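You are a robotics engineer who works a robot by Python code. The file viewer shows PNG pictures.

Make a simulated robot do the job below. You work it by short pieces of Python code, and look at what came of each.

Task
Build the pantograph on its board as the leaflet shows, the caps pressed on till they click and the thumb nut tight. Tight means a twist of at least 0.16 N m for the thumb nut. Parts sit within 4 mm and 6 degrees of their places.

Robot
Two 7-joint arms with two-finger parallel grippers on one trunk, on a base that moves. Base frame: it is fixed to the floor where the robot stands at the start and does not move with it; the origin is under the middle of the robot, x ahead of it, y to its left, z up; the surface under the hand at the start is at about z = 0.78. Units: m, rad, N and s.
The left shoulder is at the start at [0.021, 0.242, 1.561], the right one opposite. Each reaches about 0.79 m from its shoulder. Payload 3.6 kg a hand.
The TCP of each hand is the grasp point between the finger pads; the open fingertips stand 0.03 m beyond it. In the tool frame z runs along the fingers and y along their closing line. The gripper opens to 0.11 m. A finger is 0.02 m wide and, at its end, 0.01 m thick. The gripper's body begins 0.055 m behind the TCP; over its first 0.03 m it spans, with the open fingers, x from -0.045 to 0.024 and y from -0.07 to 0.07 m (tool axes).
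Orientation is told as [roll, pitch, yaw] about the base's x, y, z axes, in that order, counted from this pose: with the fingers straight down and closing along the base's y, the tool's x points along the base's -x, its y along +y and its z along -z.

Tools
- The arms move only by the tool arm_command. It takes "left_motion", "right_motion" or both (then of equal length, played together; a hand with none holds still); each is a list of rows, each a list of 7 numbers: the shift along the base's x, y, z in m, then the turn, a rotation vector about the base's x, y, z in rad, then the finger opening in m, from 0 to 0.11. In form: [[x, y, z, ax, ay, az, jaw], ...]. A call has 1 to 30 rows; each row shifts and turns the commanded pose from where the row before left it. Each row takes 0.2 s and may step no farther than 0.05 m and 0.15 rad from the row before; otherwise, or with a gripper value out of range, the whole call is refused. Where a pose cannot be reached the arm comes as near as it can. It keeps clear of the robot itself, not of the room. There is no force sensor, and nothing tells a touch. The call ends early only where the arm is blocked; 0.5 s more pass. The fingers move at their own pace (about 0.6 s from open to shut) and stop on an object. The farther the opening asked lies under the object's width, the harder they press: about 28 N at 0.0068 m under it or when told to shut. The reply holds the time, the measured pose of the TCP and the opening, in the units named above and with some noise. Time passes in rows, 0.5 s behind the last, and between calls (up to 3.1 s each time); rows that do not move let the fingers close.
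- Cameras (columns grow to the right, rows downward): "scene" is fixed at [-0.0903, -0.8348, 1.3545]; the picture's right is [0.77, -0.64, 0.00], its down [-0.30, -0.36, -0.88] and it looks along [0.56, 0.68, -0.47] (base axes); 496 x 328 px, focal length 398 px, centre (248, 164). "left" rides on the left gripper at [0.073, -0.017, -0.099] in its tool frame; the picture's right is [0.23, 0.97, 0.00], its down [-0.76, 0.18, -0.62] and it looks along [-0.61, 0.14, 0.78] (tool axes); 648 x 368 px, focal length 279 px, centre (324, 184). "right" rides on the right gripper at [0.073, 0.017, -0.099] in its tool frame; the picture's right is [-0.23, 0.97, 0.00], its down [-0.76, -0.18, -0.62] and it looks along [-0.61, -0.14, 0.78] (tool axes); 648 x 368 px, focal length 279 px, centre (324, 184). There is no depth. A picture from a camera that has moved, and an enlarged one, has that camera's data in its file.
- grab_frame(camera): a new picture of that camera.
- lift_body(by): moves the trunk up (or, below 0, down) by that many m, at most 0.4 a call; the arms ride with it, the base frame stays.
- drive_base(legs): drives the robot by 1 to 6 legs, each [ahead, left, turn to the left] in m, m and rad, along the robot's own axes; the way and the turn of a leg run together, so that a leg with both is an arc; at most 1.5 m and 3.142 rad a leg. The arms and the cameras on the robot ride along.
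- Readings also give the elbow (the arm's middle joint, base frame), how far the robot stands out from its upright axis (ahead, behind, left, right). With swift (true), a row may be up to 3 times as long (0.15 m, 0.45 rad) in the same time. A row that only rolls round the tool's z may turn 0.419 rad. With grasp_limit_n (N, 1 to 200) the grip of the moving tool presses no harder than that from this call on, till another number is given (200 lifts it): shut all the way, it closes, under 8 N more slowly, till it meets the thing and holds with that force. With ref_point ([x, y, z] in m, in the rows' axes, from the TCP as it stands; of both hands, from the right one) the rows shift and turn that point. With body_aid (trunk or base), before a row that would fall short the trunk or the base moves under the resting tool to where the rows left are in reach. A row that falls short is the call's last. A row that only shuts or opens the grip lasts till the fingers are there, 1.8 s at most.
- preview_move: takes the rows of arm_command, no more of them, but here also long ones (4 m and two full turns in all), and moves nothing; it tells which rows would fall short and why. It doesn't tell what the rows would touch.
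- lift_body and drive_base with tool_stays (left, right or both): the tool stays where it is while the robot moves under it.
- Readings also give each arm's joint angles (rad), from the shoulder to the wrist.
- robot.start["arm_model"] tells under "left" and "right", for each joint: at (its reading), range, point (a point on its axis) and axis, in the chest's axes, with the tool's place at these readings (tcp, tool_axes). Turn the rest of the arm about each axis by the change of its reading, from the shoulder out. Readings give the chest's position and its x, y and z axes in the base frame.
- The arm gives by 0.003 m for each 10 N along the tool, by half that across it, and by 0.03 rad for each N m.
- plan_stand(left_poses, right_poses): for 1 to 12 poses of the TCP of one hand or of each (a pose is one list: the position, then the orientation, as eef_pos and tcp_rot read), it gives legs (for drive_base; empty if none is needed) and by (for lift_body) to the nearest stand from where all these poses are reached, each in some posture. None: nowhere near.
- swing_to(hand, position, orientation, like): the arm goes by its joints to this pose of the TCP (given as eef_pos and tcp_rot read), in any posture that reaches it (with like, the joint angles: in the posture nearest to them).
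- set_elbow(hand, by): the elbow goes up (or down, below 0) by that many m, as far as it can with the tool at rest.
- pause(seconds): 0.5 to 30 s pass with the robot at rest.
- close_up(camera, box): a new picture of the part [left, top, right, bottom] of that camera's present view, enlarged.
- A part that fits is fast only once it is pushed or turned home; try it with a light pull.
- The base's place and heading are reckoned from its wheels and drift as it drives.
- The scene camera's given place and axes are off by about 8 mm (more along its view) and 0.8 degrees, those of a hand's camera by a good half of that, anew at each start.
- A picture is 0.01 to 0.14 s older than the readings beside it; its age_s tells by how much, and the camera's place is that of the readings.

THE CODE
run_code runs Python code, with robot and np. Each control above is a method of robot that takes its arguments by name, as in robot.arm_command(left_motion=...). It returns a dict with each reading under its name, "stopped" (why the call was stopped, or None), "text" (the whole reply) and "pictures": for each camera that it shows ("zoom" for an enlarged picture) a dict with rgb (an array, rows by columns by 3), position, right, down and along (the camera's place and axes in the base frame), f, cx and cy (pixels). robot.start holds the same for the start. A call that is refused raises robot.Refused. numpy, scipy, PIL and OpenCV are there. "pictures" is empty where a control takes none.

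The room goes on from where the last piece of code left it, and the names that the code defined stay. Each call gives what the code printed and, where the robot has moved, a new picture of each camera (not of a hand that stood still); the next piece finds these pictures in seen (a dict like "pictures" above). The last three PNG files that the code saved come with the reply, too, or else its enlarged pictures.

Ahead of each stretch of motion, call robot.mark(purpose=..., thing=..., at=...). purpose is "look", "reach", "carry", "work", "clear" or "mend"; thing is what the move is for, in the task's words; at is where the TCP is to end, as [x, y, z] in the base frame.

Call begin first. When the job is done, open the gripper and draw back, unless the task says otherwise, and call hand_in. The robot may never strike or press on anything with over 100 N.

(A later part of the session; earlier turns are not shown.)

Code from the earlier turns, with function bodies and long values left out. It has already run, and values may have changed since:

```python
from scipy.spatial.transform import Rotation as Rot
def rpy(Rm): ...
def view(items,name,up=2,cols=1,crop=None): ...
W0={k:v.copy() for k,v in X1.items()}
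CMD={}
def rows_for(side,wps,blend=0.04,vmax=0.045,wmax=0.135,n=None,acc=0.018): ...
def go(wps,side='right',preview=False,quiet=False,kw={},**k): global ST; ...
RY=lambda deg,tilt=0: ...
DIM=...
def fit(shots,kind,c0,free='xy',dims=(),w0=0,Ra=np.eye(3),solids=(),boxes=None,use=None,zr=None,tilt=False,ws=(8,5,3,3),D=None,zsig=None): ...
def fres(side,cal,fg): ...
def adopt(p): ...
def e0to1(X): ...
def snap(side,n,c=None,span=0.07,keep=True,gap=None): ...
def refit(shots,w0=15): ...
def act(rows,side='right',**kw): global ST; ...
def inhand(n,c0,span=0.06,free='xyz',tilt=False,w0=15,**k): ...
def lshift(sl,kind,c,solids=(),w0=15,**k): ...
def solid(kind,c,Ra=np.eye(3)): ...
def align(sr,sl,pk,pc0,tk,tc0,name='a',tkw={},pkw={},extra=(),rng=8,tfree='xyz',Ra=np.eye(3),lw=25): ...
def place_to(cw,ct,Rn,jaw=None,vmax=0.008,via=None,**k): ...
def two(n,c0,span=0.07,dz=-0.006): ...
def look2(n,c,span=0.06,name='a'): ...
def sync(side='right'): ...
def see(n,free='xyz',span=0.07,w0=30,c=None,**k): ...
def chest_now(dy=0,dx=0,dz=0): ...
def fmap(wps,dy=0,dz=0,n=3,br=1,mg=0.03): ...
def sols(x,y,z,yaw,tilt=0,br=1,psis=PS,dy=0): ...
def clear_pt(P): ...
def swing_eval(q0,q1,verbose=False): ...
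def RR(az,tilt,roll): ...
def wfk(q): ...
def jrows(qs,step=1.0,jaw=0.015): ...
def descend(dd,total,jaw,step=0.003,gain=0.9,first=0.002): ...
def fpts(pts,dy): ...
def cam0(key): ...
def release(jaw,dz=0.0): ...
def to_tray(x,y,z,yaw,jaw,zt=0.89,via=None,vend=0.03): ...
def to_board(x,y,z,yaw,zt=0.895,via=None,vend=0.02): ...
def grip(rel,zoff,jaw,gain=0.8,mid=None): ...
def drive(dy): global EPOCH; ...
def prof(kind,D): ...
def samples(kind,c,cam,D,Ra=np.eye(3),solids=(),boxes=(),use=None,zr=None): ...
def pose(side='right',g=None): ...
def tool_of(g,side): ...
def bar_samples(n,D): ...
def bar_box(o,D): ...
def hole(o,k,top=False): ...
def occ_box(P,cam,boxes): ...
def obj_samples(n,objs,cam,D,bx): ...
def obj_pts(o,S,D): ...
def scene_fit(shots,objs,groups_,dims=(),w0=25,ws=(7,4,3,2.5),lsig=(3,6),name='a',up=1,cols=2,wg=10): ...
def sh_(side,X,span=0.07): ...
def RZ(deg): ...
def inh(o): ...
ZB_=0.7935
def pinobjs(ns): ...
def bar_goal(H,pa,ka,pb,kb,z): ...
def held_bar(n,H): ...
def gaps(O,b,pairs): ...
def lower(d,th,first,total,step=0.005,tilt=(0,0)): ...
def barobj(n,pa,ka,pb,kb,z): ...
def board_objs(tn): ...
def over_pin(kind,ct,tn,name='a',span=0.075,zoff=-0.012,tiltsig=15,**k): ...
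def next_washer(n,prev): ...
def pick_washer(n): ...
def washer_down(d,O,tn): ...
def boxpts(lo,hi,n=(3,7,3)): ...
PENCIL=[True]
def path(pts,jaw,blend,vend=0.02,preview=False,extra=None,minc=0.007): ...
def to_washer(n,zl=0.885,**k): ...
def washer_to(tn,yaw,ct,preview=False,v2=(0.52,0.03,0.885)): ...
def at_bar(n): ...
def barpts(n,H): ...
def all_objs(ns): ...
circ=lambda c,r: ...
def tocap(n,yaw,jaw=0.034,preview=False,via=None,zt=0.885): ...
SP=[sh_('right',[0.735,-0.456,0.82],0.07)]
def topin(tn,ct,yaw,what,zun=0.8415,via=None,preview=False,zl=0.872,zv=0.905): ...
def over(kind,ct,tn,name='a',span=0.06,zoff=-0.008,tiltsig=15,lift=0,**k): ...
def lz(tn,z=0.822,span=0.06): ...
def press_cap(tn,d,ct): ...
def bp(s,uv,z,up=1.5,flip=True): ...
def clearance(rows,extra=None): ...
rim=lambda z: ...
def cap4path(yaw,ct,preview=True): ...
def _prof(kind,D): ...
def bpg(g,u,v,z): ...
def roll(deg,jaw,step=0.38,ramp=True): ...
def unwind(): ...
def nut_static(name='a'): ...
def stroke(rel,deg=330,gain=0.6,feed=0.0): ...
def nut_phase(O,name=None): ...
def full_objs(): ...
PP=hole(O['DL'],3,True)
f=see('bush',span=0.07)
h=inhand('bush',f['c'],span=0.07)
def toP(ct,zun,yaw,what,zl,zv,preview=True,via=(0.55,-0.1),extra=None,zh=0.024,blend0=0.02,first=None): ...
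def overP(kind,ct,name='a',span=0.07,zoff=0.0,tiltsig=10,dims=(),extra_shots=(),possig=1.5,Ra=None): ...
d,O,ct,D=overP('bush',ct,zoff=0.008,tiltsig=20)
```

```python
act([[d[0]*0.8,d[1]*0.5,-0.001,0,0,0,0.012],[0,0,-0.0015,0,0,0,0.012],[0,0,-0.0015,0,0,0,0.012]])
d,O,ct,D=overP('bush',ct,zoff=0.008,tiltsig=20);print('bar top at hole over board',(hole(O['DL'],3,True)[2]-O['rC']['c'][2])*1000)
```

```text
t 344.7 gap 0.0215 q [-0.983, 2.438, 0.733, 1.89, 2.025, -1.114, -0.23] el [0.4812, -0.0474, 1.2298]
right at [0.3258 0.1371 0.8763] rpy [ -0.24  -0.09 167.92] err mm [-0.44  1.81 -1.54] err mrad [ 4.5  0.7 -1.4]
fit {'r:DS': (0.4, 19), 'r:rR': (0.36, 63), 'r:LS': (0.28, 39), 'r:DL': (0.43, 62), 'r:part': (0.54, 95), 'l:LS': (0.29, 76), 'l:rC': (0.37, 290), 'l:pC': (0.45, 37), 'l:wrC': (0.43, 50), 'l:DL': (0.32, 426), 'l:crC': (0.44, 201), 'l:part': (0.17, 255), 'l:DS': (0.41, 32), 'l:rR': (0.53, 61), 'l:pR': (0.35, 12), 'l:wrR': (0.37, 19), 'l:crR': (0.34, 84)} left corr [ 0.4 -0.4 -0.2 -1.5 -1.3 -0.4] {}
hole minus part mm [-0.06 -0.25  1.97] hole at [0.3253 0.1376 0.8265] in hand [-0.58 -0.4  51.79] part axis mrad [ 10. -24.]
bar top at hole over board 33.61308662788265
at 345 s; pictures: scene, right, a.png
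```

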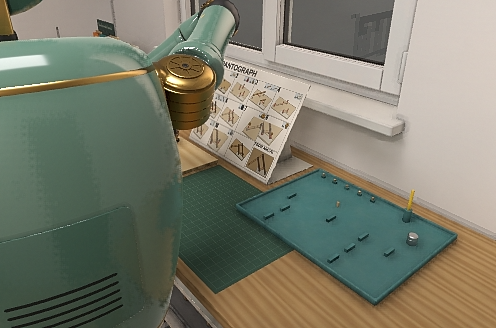

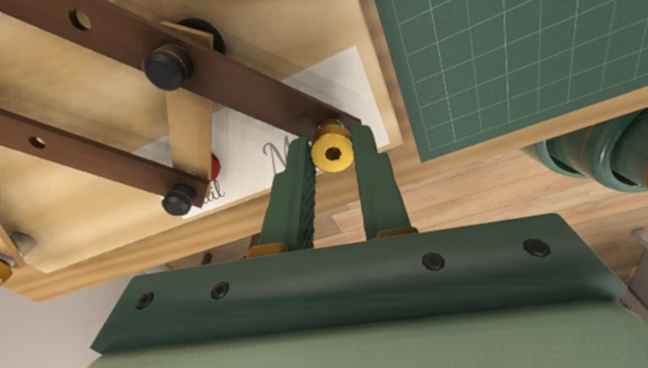

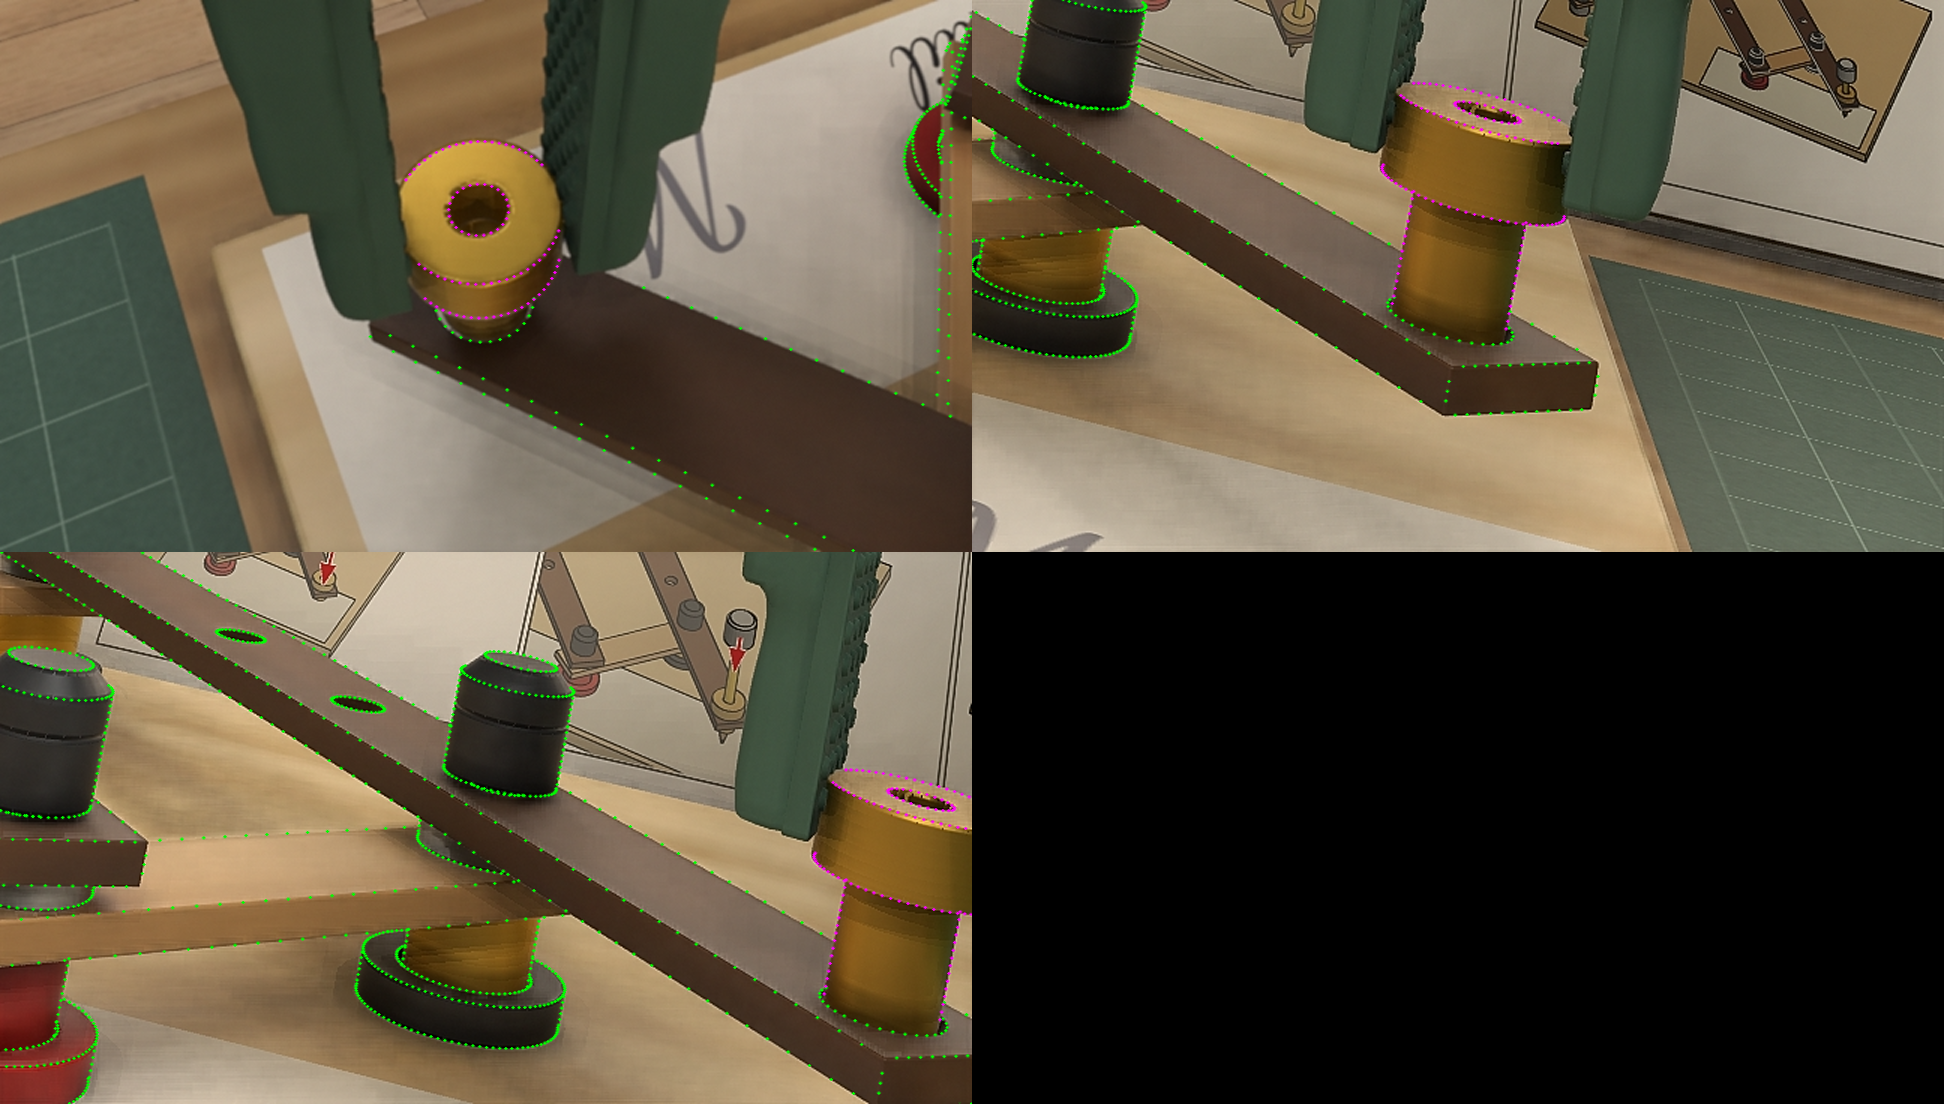

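```python
act([[-0.00005,0.00005,-0.0153/4,0,0,0,0.012]]*4)
d,O,ct,D=overP('bush',ct,zoff=0.015,tiltsig=20);print('bar top at hole over board',(hole(O['DL'],3,True)[2]-O['rC']['c'][2])*1000)
```

```text
t 346.0 gap 0.0215 q [-1.019, 2.45, 0.726, 1.876, 1.988, -1.079, -0.229] el [0.4786, -0.0411, 1.219]
right at [0.3242 0.1372 0.861 ] rpy [ -0.29  -0.08 168.02] err mm [-1.83  1.69 -1.53] err mrad [5.3 0.2 0.3]
fit {'r:DS': (0.75, 5), 'r:rR': (0.29, 66), 'r:LS': (0.46, 33), 'r:DL': (0.26, 43), 'r:part': (1.17, 95), 'l:LS': (0.33, 81), 'l:rC': (0.36, 311), 'l:pC': (0.52, 38), 'l:wrC': (0.35, 50), 'l:DL': (0.27, 354), 'l:crC': (0.31, 163), 'l:part': (0.29, 240), 'l:DS': (0.44, 32), 'l:rR': (0.54, 61), 'l:pR': (0.33, 12), 'l:wrR': (0.45, 19), 'l:crR': (0.32, 85)} left corr [-0.6 -0.4  0.4 -1.6 -1.2 -0.3] {}
hole minus part mm [ 0.2   0.08 17.46] hole at [0.3242 0.1378 0.8272] in hand [-0.23 -0.14 51.32] part axis mrad [ 13. -23.]
bar top at hole over board 33.642386039121064
at 346 s; pictures: scene, right, a.png
```

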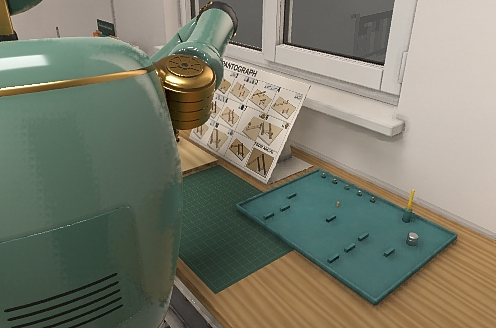

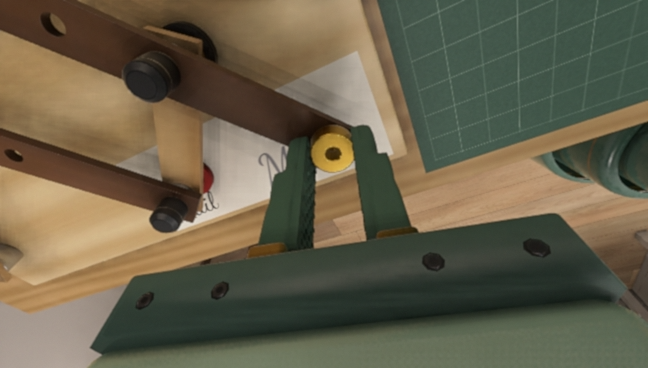

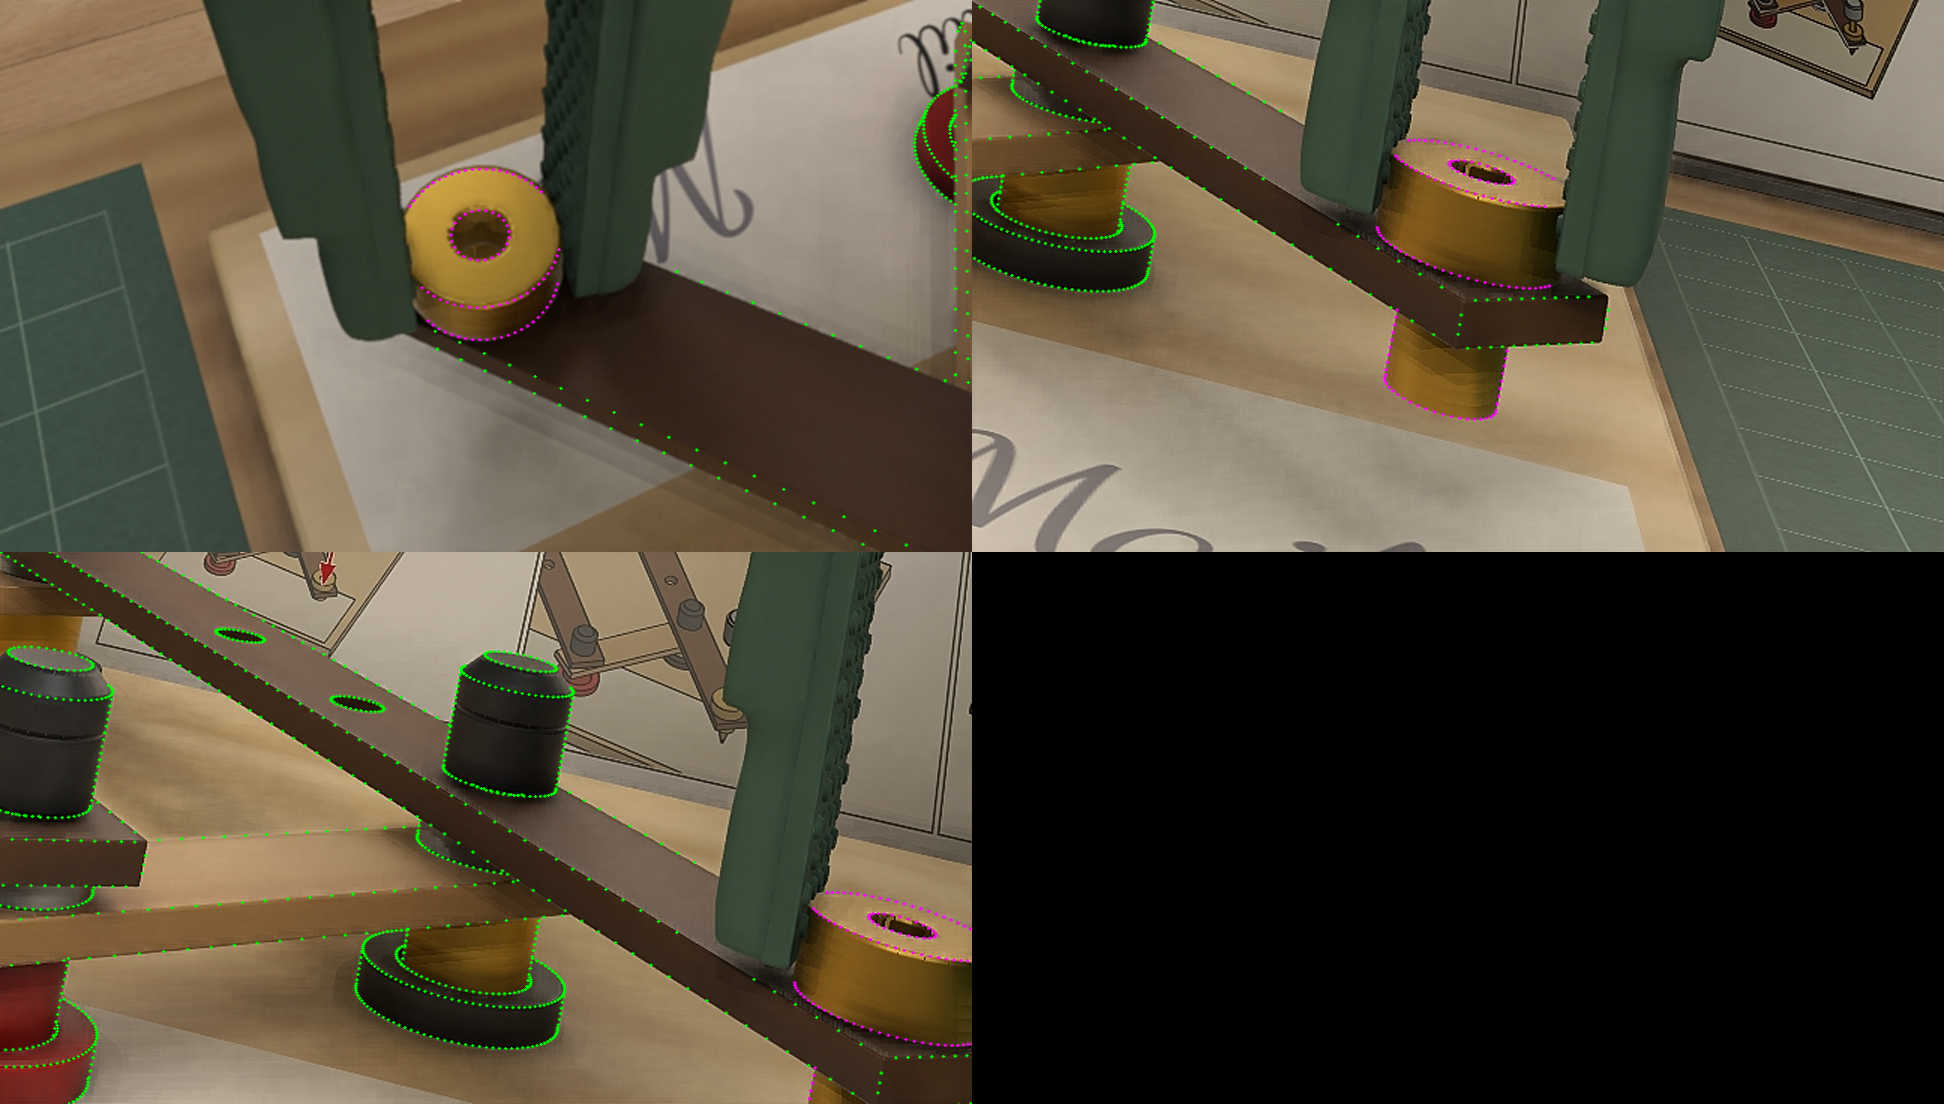

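```python
robot.mark(purpose='clear',thing='brass bush',at=[0.325,0.138,0.89])
release(0.036)
_full2=full_objs
BUSH=dict(kind='bush',c=hole(O['DL'],3,True)-[0,0,DIM['bu_zs']/1000],Ra=np.eye(3));BUSH['c'][2]=ZB_+0.0333-DIM['bu_zs']/1000
def full_objs():
    o=_full2();o['bush']=dict(BUSH);return o
objs=full_objs();st=list(objs)
ss=[sh_('right',BUSH['c']+[0,0,0.02],0.07),sh_('left',BUSH['c']+[0,0,0.012],0.07),sh_('left',np.r_[W0['rC'][:2],0.82],0.06),sh_('left',np.r_[W0['rB'][:2],0.82],0.06)]
g=[(st,[3,3,2,0,0,3])]+[([n],[.8,.8,.3,0,4 if n=='DL' else 0,6 if 'bar' in objs[n] else 0] if n!='bush' else [1,1,1,10,10,0]) for n in st if n[0]!='r']
O,D=scene_fit(ss,objs,g,up=1.2,lsig=(3,2));print('bush',O['bush']['c'],O['bush']['Ra'][:2,2],'head over bar',(O['bush']['c'][2]+DIM['bu_zs']/1000-hole(O['DL'],3,True)[2])*1000,'bar',(hole(O['DL'],3,True)[2]-O['rC']['c'][2])*1000)
_prof2=_prof
def _prof(kind,D):
    if kind=='holder': return np.array([(D['ho_ri'],0),(D['ho_r'],0),(D['ho_r'],D['ho_h']),(D['ho_ri'],D['ho_h'])],float)/1000
    if kind=='pencil': return np.array([(0,0),(D['pen_rt'],0),(D['pen_r'],D['pen_c']),(D['pen_r'],D['pen_l']-0.8),(D['pen_r']-0.7,D['pen_l']),(0,D['pen_l'])],float)/1000
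    return _prof2(kind,D)
DIM.update(ho_ri=4.3,ho_r=8.7,ho_h=29.0,pen_rt=0.5,pen_c=10.0,pen_l=83.0,pen_r=3.5)
its=[]
for i in(0,1,3):
    f=fit([SP[i]],'holder',[0.735,-0.455,0.7865],free='xy',w0=40,dims=('ho_r','ho_h'));print(i,f['c'],f['D']['ho_r'],f['D']['ho_h'],f['med'],f['n']);its+=f['items']
view(its,'b',up=1.2,cols=2)
```

```text
t 346.5 gap 0.0366 q [-1.019, 2.45, 0.728, 1.873, 1.993, -1.08, -0.23] el [0.4786, -0.0411, 1.219]
right at [0.3253 0.1382 0.8614] rpy [ -0.26  -0.06 167.98] err mm [-0.83  2.71 -1.22] err mrad [ 4.7  0.  -0.3]
fit {'r:DL': (0.48, 43), 'r:bush': (0.52, 124), 'l:LS': (0.29, 80), 'l:rC': (0.35, 311), 'l:pC': (0.35, 38), 'l:wrC': (0.28, 51), 'l:DL': (0.45, 573), 'l:crC': (0.35, 220), 'l:bush': (0.5, 315), 'l:LL': (0.29, 60), 'l:DS': (0.44, 230), 'l:rR': (0.46, 61), 'l:pR': (0.55, 11), 'l:wrR': (0.26, 19), 'l:rB': (0.44, 219), 'l:pB': (0.13, 31), 'l:wrB': (0.33, 53), 'l:crR': (0.41, 214), 'l:rA': (0.35, 139), 'l:pA': (0.36, 27), 'l:wrA': (0.26, 17), 'l:crB': (0.22, 125), 'l:crA': (0.29, 125)} left corr [-0.   0.2 -0.3 -0.2 -0.9  0.3] {}
bush [0.3244 0.1383 0.8076] [ 0.0018 -0.0044] head over bar -0.06615899131212633 bar 33.01512470836754
0 [ 0.7294 -0.458   0.7865] 8.902607148033486 28.168332190618404 0.17405073051350392 110
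1 [ 0.73   -0.4579  0.7865] 9.049262774218782 31.517003430330035 0.26903907387117515 150
3 [ 0.7295 -0.455   0.7865] 9.191509119451718 30.400267457654767 0.3424384339336787 152
at 347 s; pictures: scene, right, a.png, b.png
```

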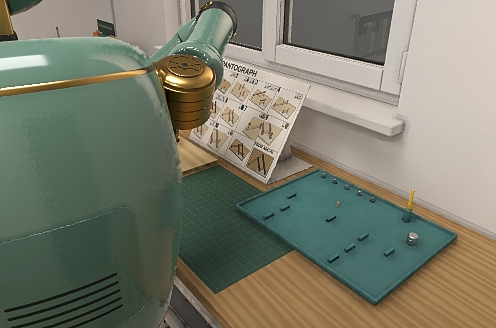

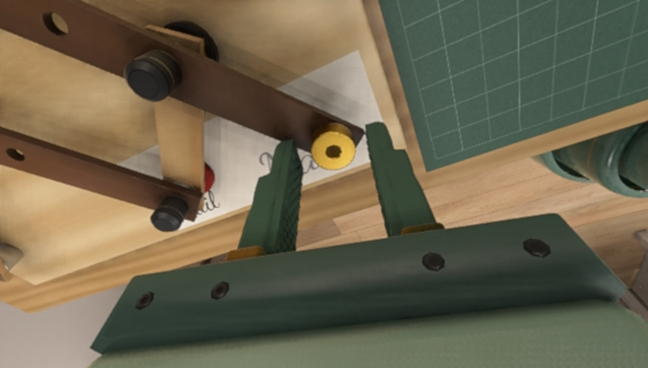

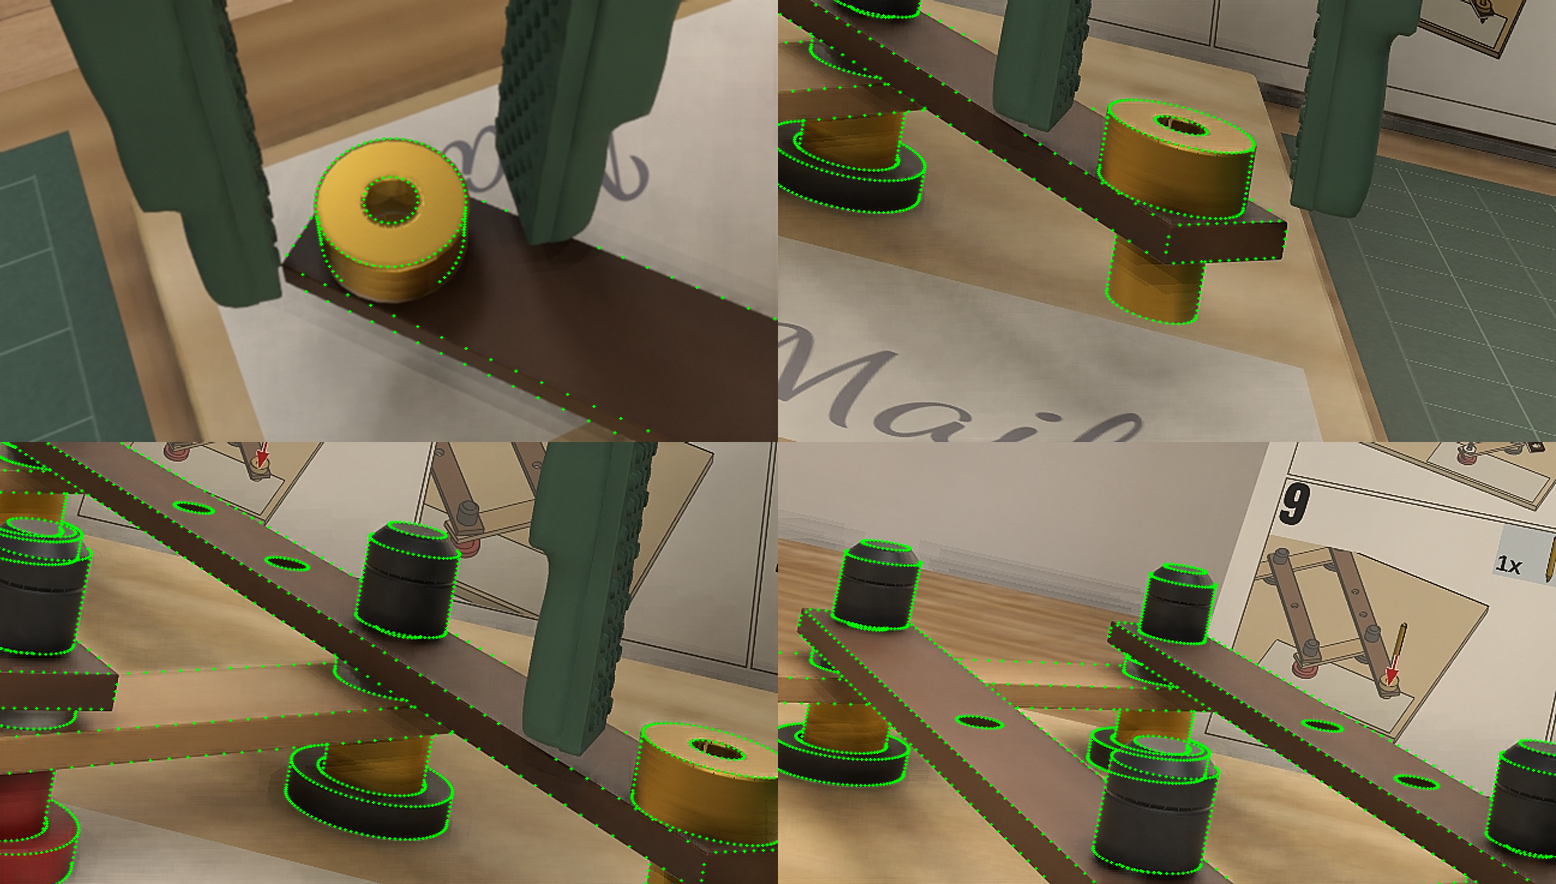

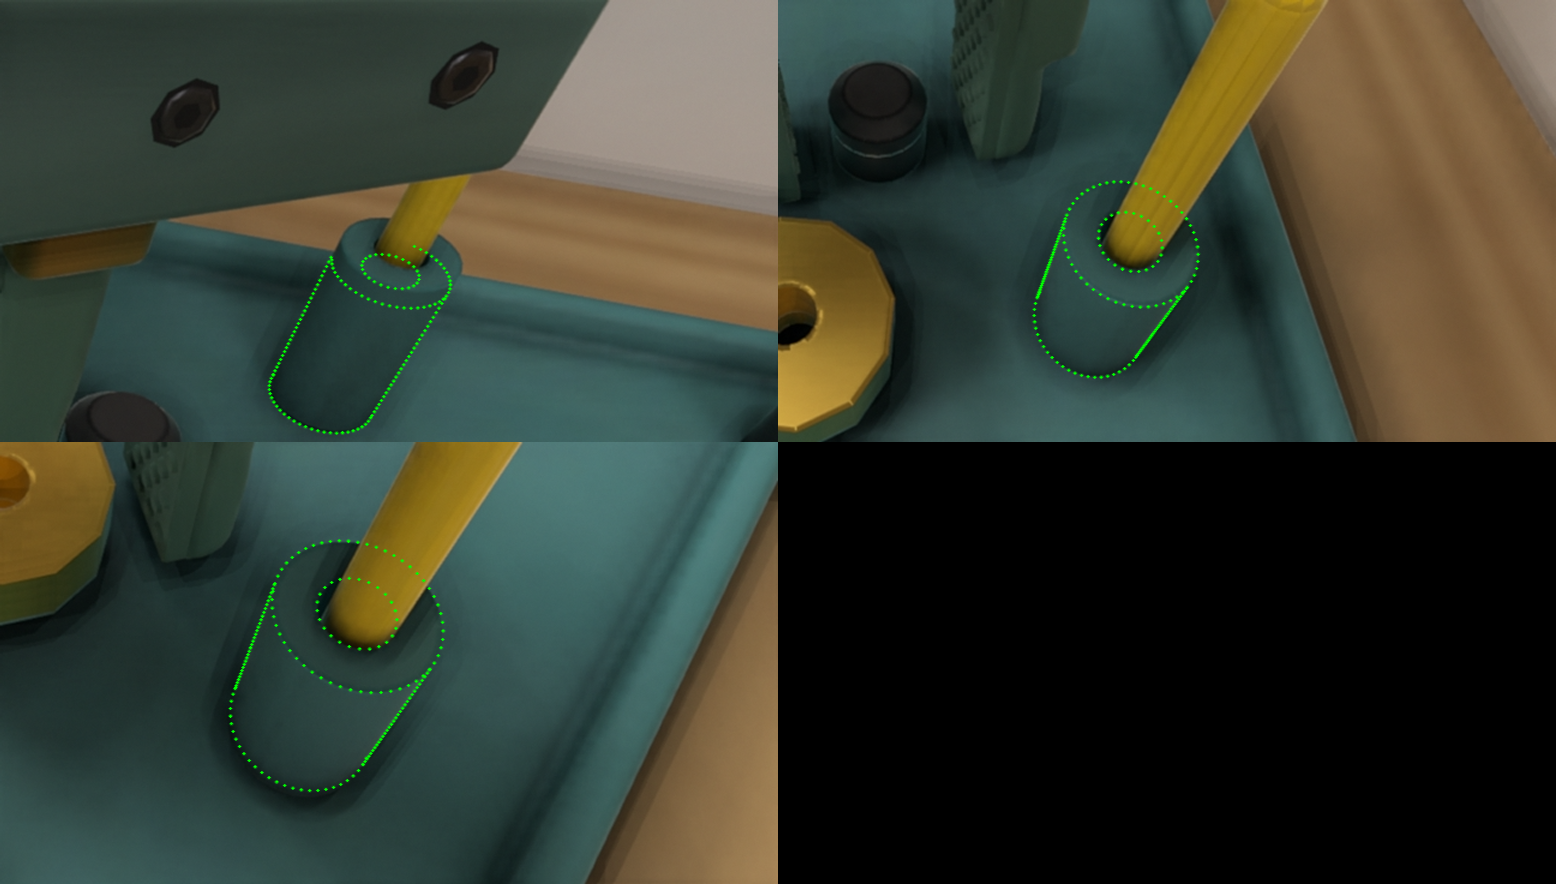

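```python
BUSH['c'][:2]=O['bush']['c'][:2];PP=np.r_[O['bush']['c'][:2],ZB_+0.033+0.010]
DIM.update(ho_r=9.1,ho_h=31.0)
C_H=np.array([0.7295,-0.456,0.7865]);SPr=[]
for i,js in((0,[0]),(1,[1,2]),(3,[3,4])):
    f=fit([SP[i]],'holder',[0.7295,-0.457,0.7865],free='xyz',w0=20,zsig=0.002);print(i,f['c'],f['med'])
    for j in js: s=dict(SP[j]);s['tp']=s['tp']+C_H-f['c'];SPr.append(s)
objs={'holder':dict(kind='holder',c=C_H.copy(),Ra=np.eye(3)),'pen':dict(kind='pencil',c=C_H+[-0.0005,0,0.001],Ra=Rot.from_rotvec([0.01,0.025,0]).as_matrix())}
O,D=scene_fit(SPr,objs,[(['holder'],[.2,.2,.2,0,0,0]),(['pen'],[2,2,3,40,40,0])],dims=('pen_r',),w0=30,up=1.0,cols=3)
print(O['pen']['c'],O['pen']['Ra'][:,2],'top',O['pen']['c']+O['pen']['Ra'][:,2]*D['pen_l']/1000)
```

```text
0 [ 0.7289 -0.4577  0.7874] 0.650222541530977
1 [ 0.7301 -0.4578  0.7866] 0.32216841325006584
3 [ 0.7296 -0.4554  0.7867] 0.4437556772230894
fit {'r:holder': (0.44, 487), 'r:pen': (0.32, 493)} left corr [0. 0. 0. 0. 0. 0.] {'pen_r': 3.64}
[ 0.7295 -0.456   0.788 ] [0.0222 0.0028 0.9998] top [ 0.7314 -0.4558  0.871 ]
at 347 s; pictures: a.png
```

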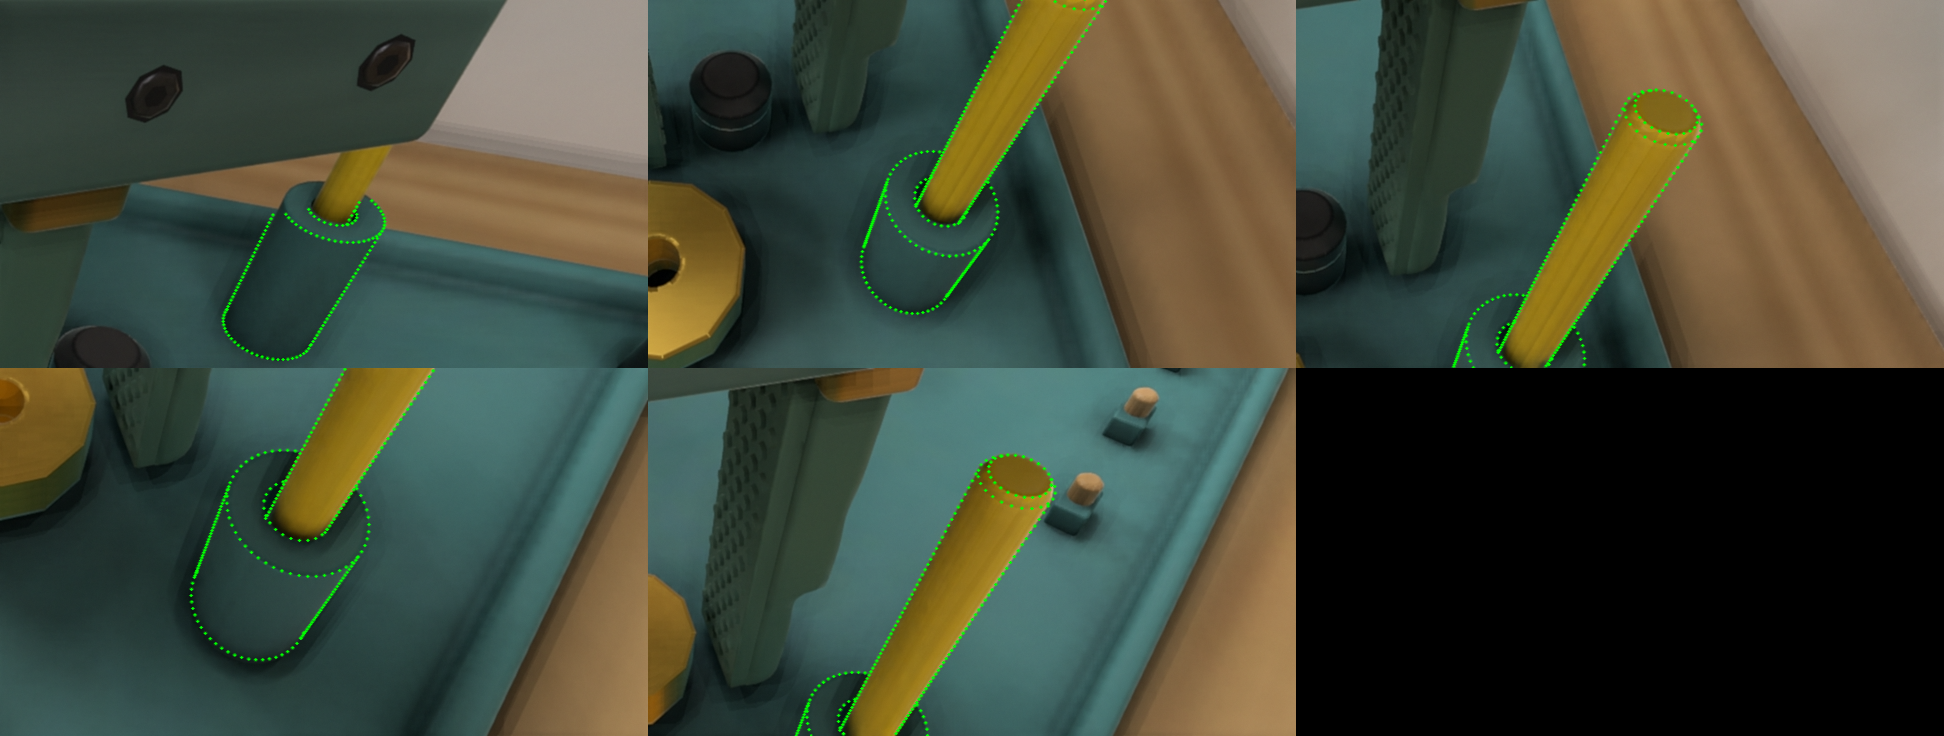

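```python
PEN0=O['pen'];DIM['pen_r']=3.64;DIM['pen_l']=84.0;PENCIL[0]=False
tp=CMD['right'][0];y0=np.degrees(rpy(CMD['right'][1])[2]);c=np.array([0.7313,-0.4548])
pts=[(tp[0],tp[1],0.89,y0),(0.55,-0.12,0.915,130),(0.66,-0.42,0.925,95),(c[0],c[1],0.922,90),(c[0],c[1],0.877,90)]
robot.mark(purpose='reach',thing='pencil',at=[float(c[0]),float(c[1]),0.877])
path(pts,0.024,[0.012,0.15,0.05,0.012],minc=0.012)
def at_pencil(name='a'):
    objs={'holder':dict(kind='holder',c=C_H.copy(),Ra=np.eye(3)),'pen':dict(PEN0)};objs['pen']['c']=PEN0['c']-[0,0,0.001]
    ss=[sh_('right',C_H+[0,0,0.03],0.07),sh_('right',C_H+[0,0,0.07],0.05)]
    O,D=scene_fit(ss,objs,[(['holder','pen'],[3,3,1.5,0,0,0]),(['pen'],[.3,.3,.5,8,8,0])],w0=30,up=1.5,name=name)
    tp,Rt=pose();g=O['pen']['c']+O['pen']['Ra'][:,2]*0.072;print('holder',O['holder']['c'],'grip point rel',((g-tp)*1000).round(2),'lean',(O['pen']['Ra'][:2,2]*1000).round(1));return O,g-tp
O,rel=at_pencil()
```

```text
22 rows, clearance {'leaflet': 0.064, 'sill': 0.07, 'pencil': 9, 'left': 0.111, 'wall': np.float64(0.027)}
t 351.3 rows 22 gap 0.0242 q [-0.635, 0.712, 1.656, 1.227, 1.717, -2.393, -0.627] el [0.4469, -0.4438, 0.9981] chest [0.0139, -0.222, 1.1485]
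right at [ 0.731  -0.4535  0.8759] rpy [-0.18 -0.01 90.06] err mm [-0.32  1.35 -1.12] err mrad [ 0.2 -3.1  1. ]
fit {'r:holder': (0.26, 247), 'r:pen': (0.63, 288)} left corr [0. 0. 0. 0. 0. 0.] {}
holder [ 0.7305 -0.452   0.7845] grip point rel [  1.11   2.05 -19.1 ] lean [23.   7.1]
at 351 s; pictures: scene, right, a.png
```

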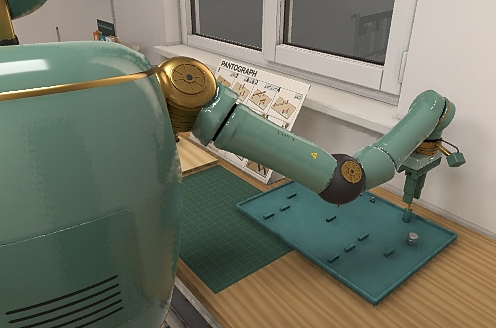

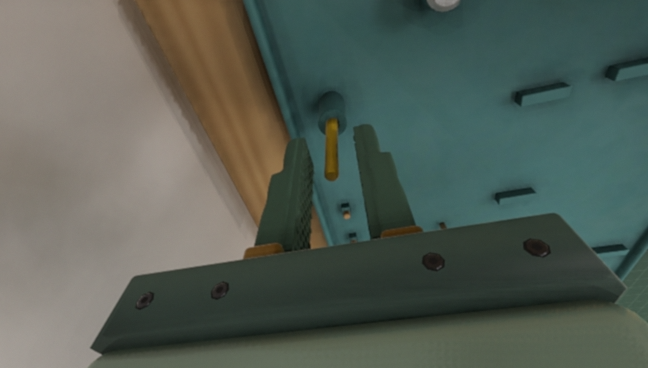

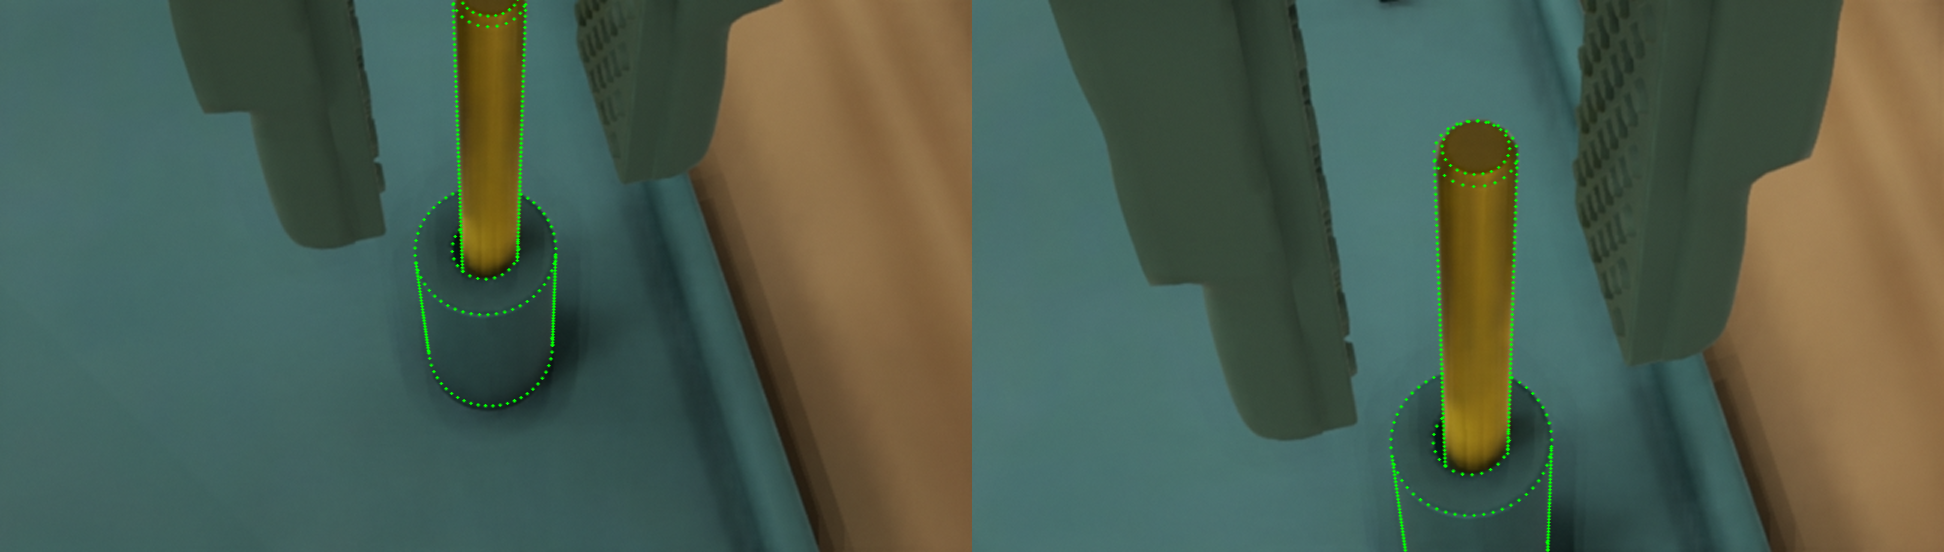

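```python
tp,Rt=pose();dh=O['holder']['c']-tp
act([[dh[0]*0.8,0.0012,-0.0005,0,0,0,0.014],[0,0,0,0,0,0,0.001]])
objs={'holder':dict(O['holder']),'pen':dict(O['pen'])};objs['pen']['Ra']=Rot.from_rotvec([-0.005,0,0]).as_matrix();objs['pen']['c']=O['holder']['c']+[0,0,0.0005]
ss=[sh_('right',C_H+[0,0,0.03],0.07),sh_('right',C_H+[0,0,0.07],0.05)]
O,D=scene_fit(ss,objs,[(['holder','pen'],[3,3,1.5,0,0,0]),(['pen'],[.6,.6,.5,10,10,0])],w0=30,up=1.5)
tp,Rt=pose();ct=Rt.T@(O['pen']['c']-tp);RaT=Rt.T@O['pen']['Ra'];print(ct,O['pen']['Ra'][:2,2],O['pen']['c']-O['holder']['c'])
pp=np.array([ct-[0,0,z] for z in np.linspace(0,0.06,7)])
print(toP(ct,0.8425,168,'pencil',0.925,0.945,via=(0.55,-0.12),extra=pp,zh=0.018,blend0=0.008,first=(0.66,-0.42,0.935,97)))
```

```text
t 352.0 gap 0.0059 q [-0.637, 0.71, 1.653, 1.232, 1.719, -2.393, -0.621] el [0.4512, -0.4441, 0.9992]
right at [ 0.7303 -0.4518  0.8758] rpy [-0.21  0.05 90.07] err mm [-0.62  1.79 -0.73] err mrad [-0.9 -3.6  1.2]
fit {'r:holder': (0.3, 202), 'r:pen': (0.29, 92)} left corr [0. 0. 0. 0. 0. 0.] {}
[0.     0.0003 0.0895] [0.0029 0.0104] [0.0001 0.0002 0.0007]
21 rows, clearance {'leaflet': 0.077, 'sill': 0.07, 'pencil': 9, 'left': 0.109, 'wall': np.float64(0.027)}
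every row is in reach
at 352 s; pictures: scene, right, a.png
```

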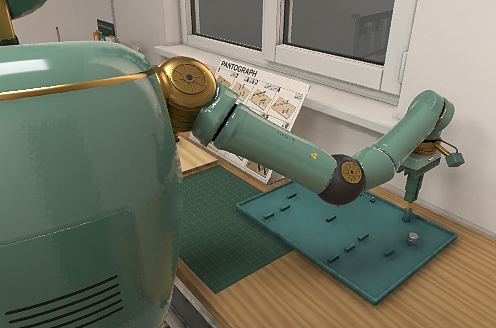

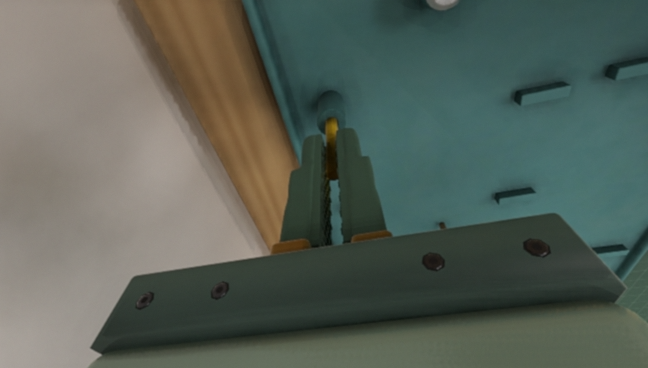

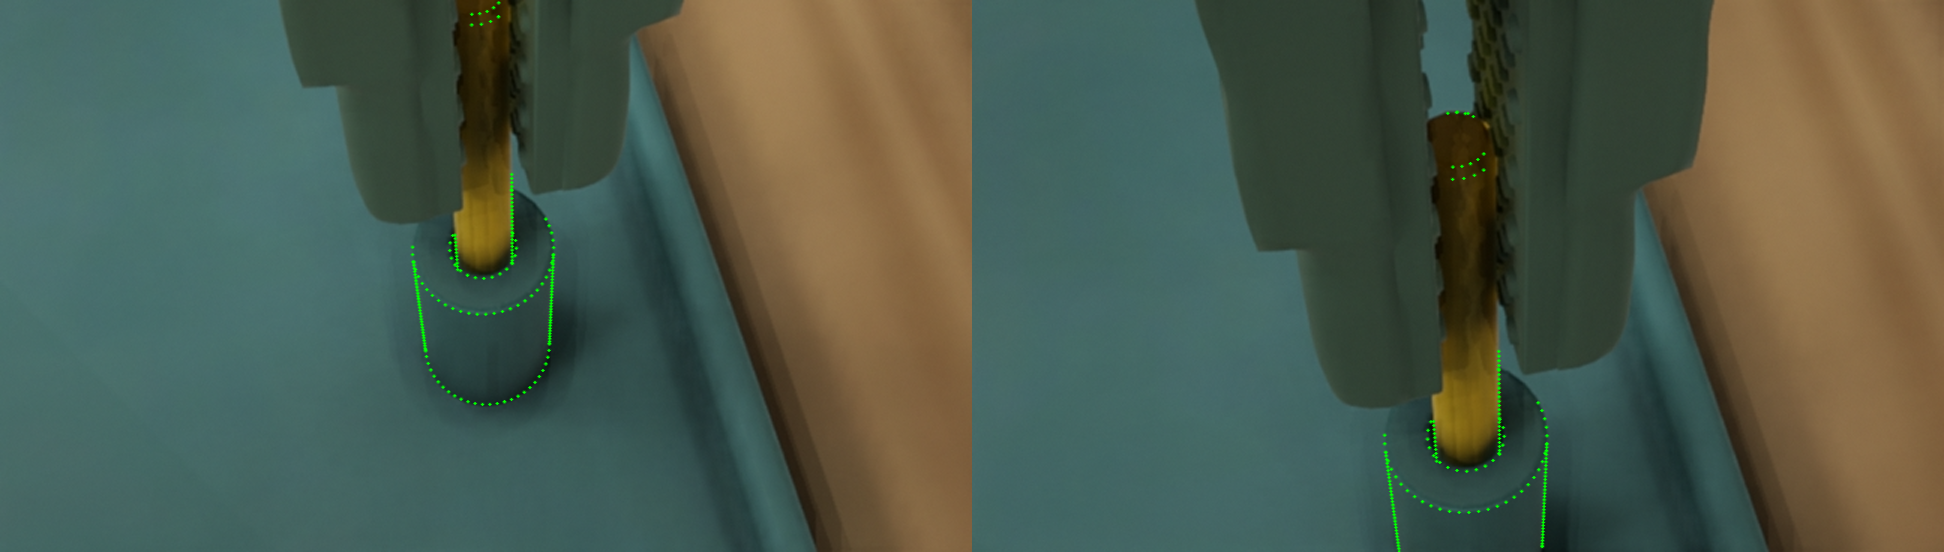

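```python
tp=CMD['right'][0];t=np.r_[PP[:2],0.8435]-RY(168)@ct
pts=[(tp[0],tp[1],0.926,90),(0.66,-0.42,0.937,97),(0.55,-0.12,0.945,125),(t[0],t[1],t[2]+0.016,168),(*t,168)]
wps=[(p[:3],RY(p[3]),0.001) for p in pts];kw_=dict(blend=[0.008,0.05,0.15,0.012],vmax=[0.012,0.045,0.045,0.045,0.015])
rows=rows_for('right',wps,**kw_);print(len(rows),clearance(rows,pp))
robot.mark(purpose='carry',thing='pencil',at=[float(v) for v in t])
r=go(wps,**kw_)
tp,Rt=pose()
s1=sh_('left',tp+Rt@ct+[0,0,0.02],0.09);s2=sh_('right',tp+Rt@ct,0.06);view([(s1,[]),(s2,[])],'b',up=1.5,cols=2)
```

```text
24 {'leaflet': 0.078, 'sill': 0.07, 'pencil': 9, 'left': 0.109, 'wall': np.float64(0.027)}
t 357.4 rows 24 gap 0.0059 q [-0.935, 2.349, 0.911, 1.922, 2.161, -1.384, -0.166] el [0.4969, -0.0667, 1.231] chest [0.0138, -0.2218, 1.1486]
right at [0.3243 0.1395 0.9327] rpy [ -0.01   0.23 168.14] err mm [-0.19  0.93 -0.29] err mrad [-0.7 -3.9  2.5]
at 357 s; pictures: scene, right, b.png
```

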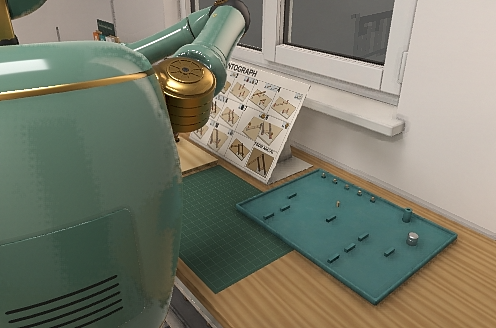

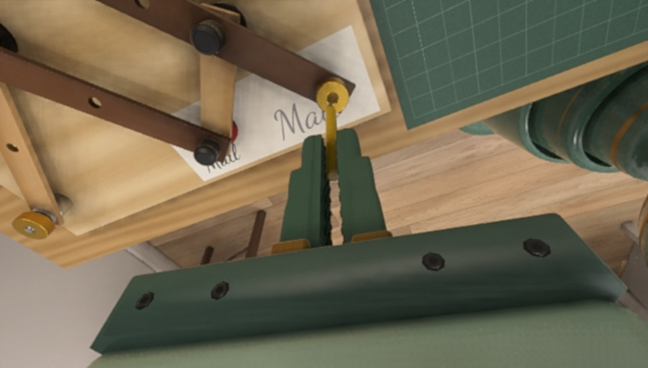

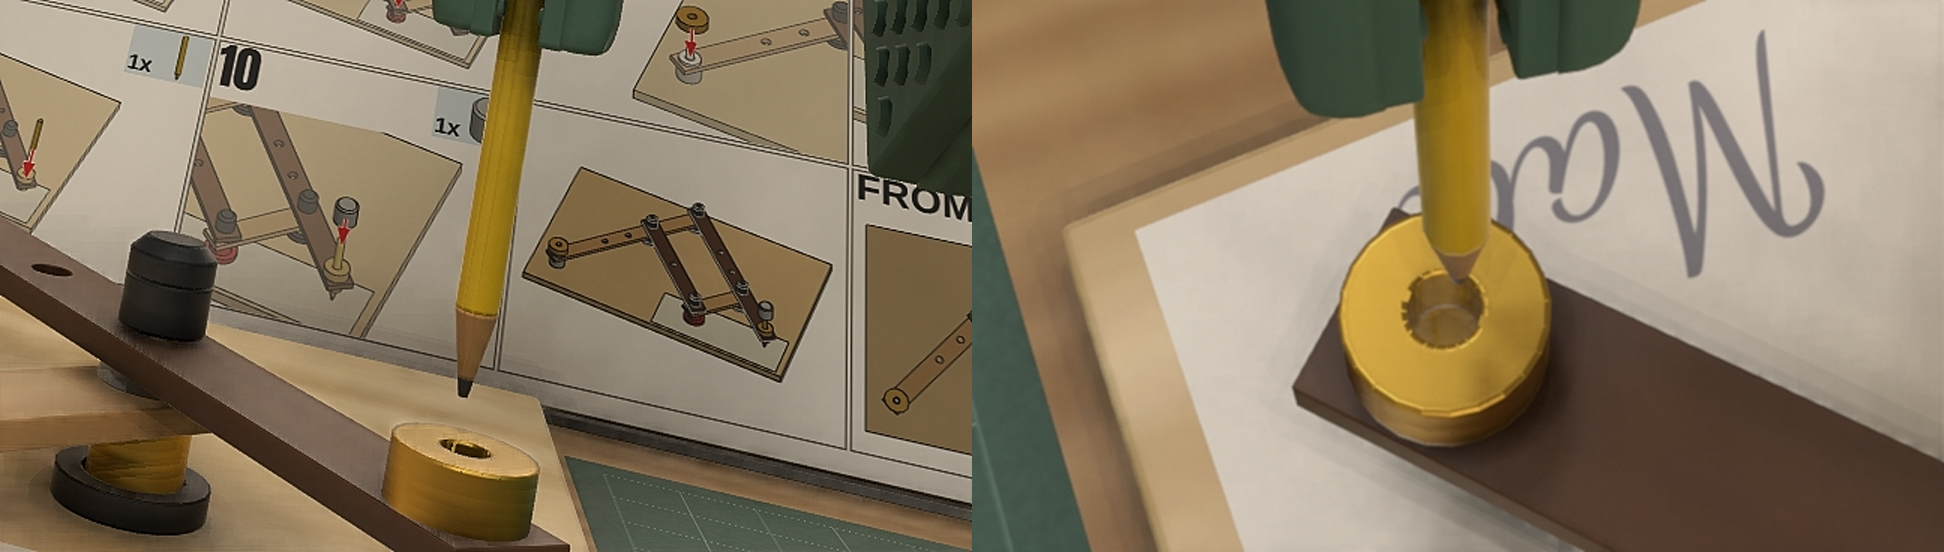

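```python
DIM['pen_c']=14.0;DIM['pen_rt']=0.55;ct=ct-[0,0,0.001]
def overPen(ct,Ra=None,**k):
    tp,Rt=pose()
    return overP('pencil',ct,span=0.06,zoff=0.006,tiltsig=15,extra_shots=[sh_('left',tp+[0,0,-0.03],0.07)],Ra=Ra,**k)
d,O,ct,D=overPen(ct,dims=('pen_c','pen_r','pen_l'),possig=2.0)
```

```text
fit {'r:rR': (0.37, 32), 'r:LS': (0.28, 4), 'r:DL': (0.41, 52), 'r:bush': (0.71, 117), 'r:part': (0.25, 84), 'l:LS': (0.36, 75), 'l:rC': (0.35, 275), 'l:pC': (0.48, 31), 'l:wrC': (0.18, 38), 'l:DL': (0.43, 354), 'l:crC': (0.42, 277), 'l:bush': (0.5, 247), 'l:part': (0.16, 245), 'l:DS': (0.37, 33), 'l:rR': (0.58, 58), 'l:pR': (0.52, 11), 'l:wrR': (0.19, 19), 'l:crR': (0.26, 87)} left corr [ 1.9 -0.6  0.2 -2.6  0.4  0.5] {'pen_c': 13.97, 'pen_r': 3.41, 'pen_l': 86.7}
hole minus part mm [-0.32 -1.54 -7.8 ] hole at [0.3253 0.1374 0.8367] in hand [ 1.05  0.3  88.18] part axis mrad [-11.   5.]
at 357 s; pictures: a.png
```

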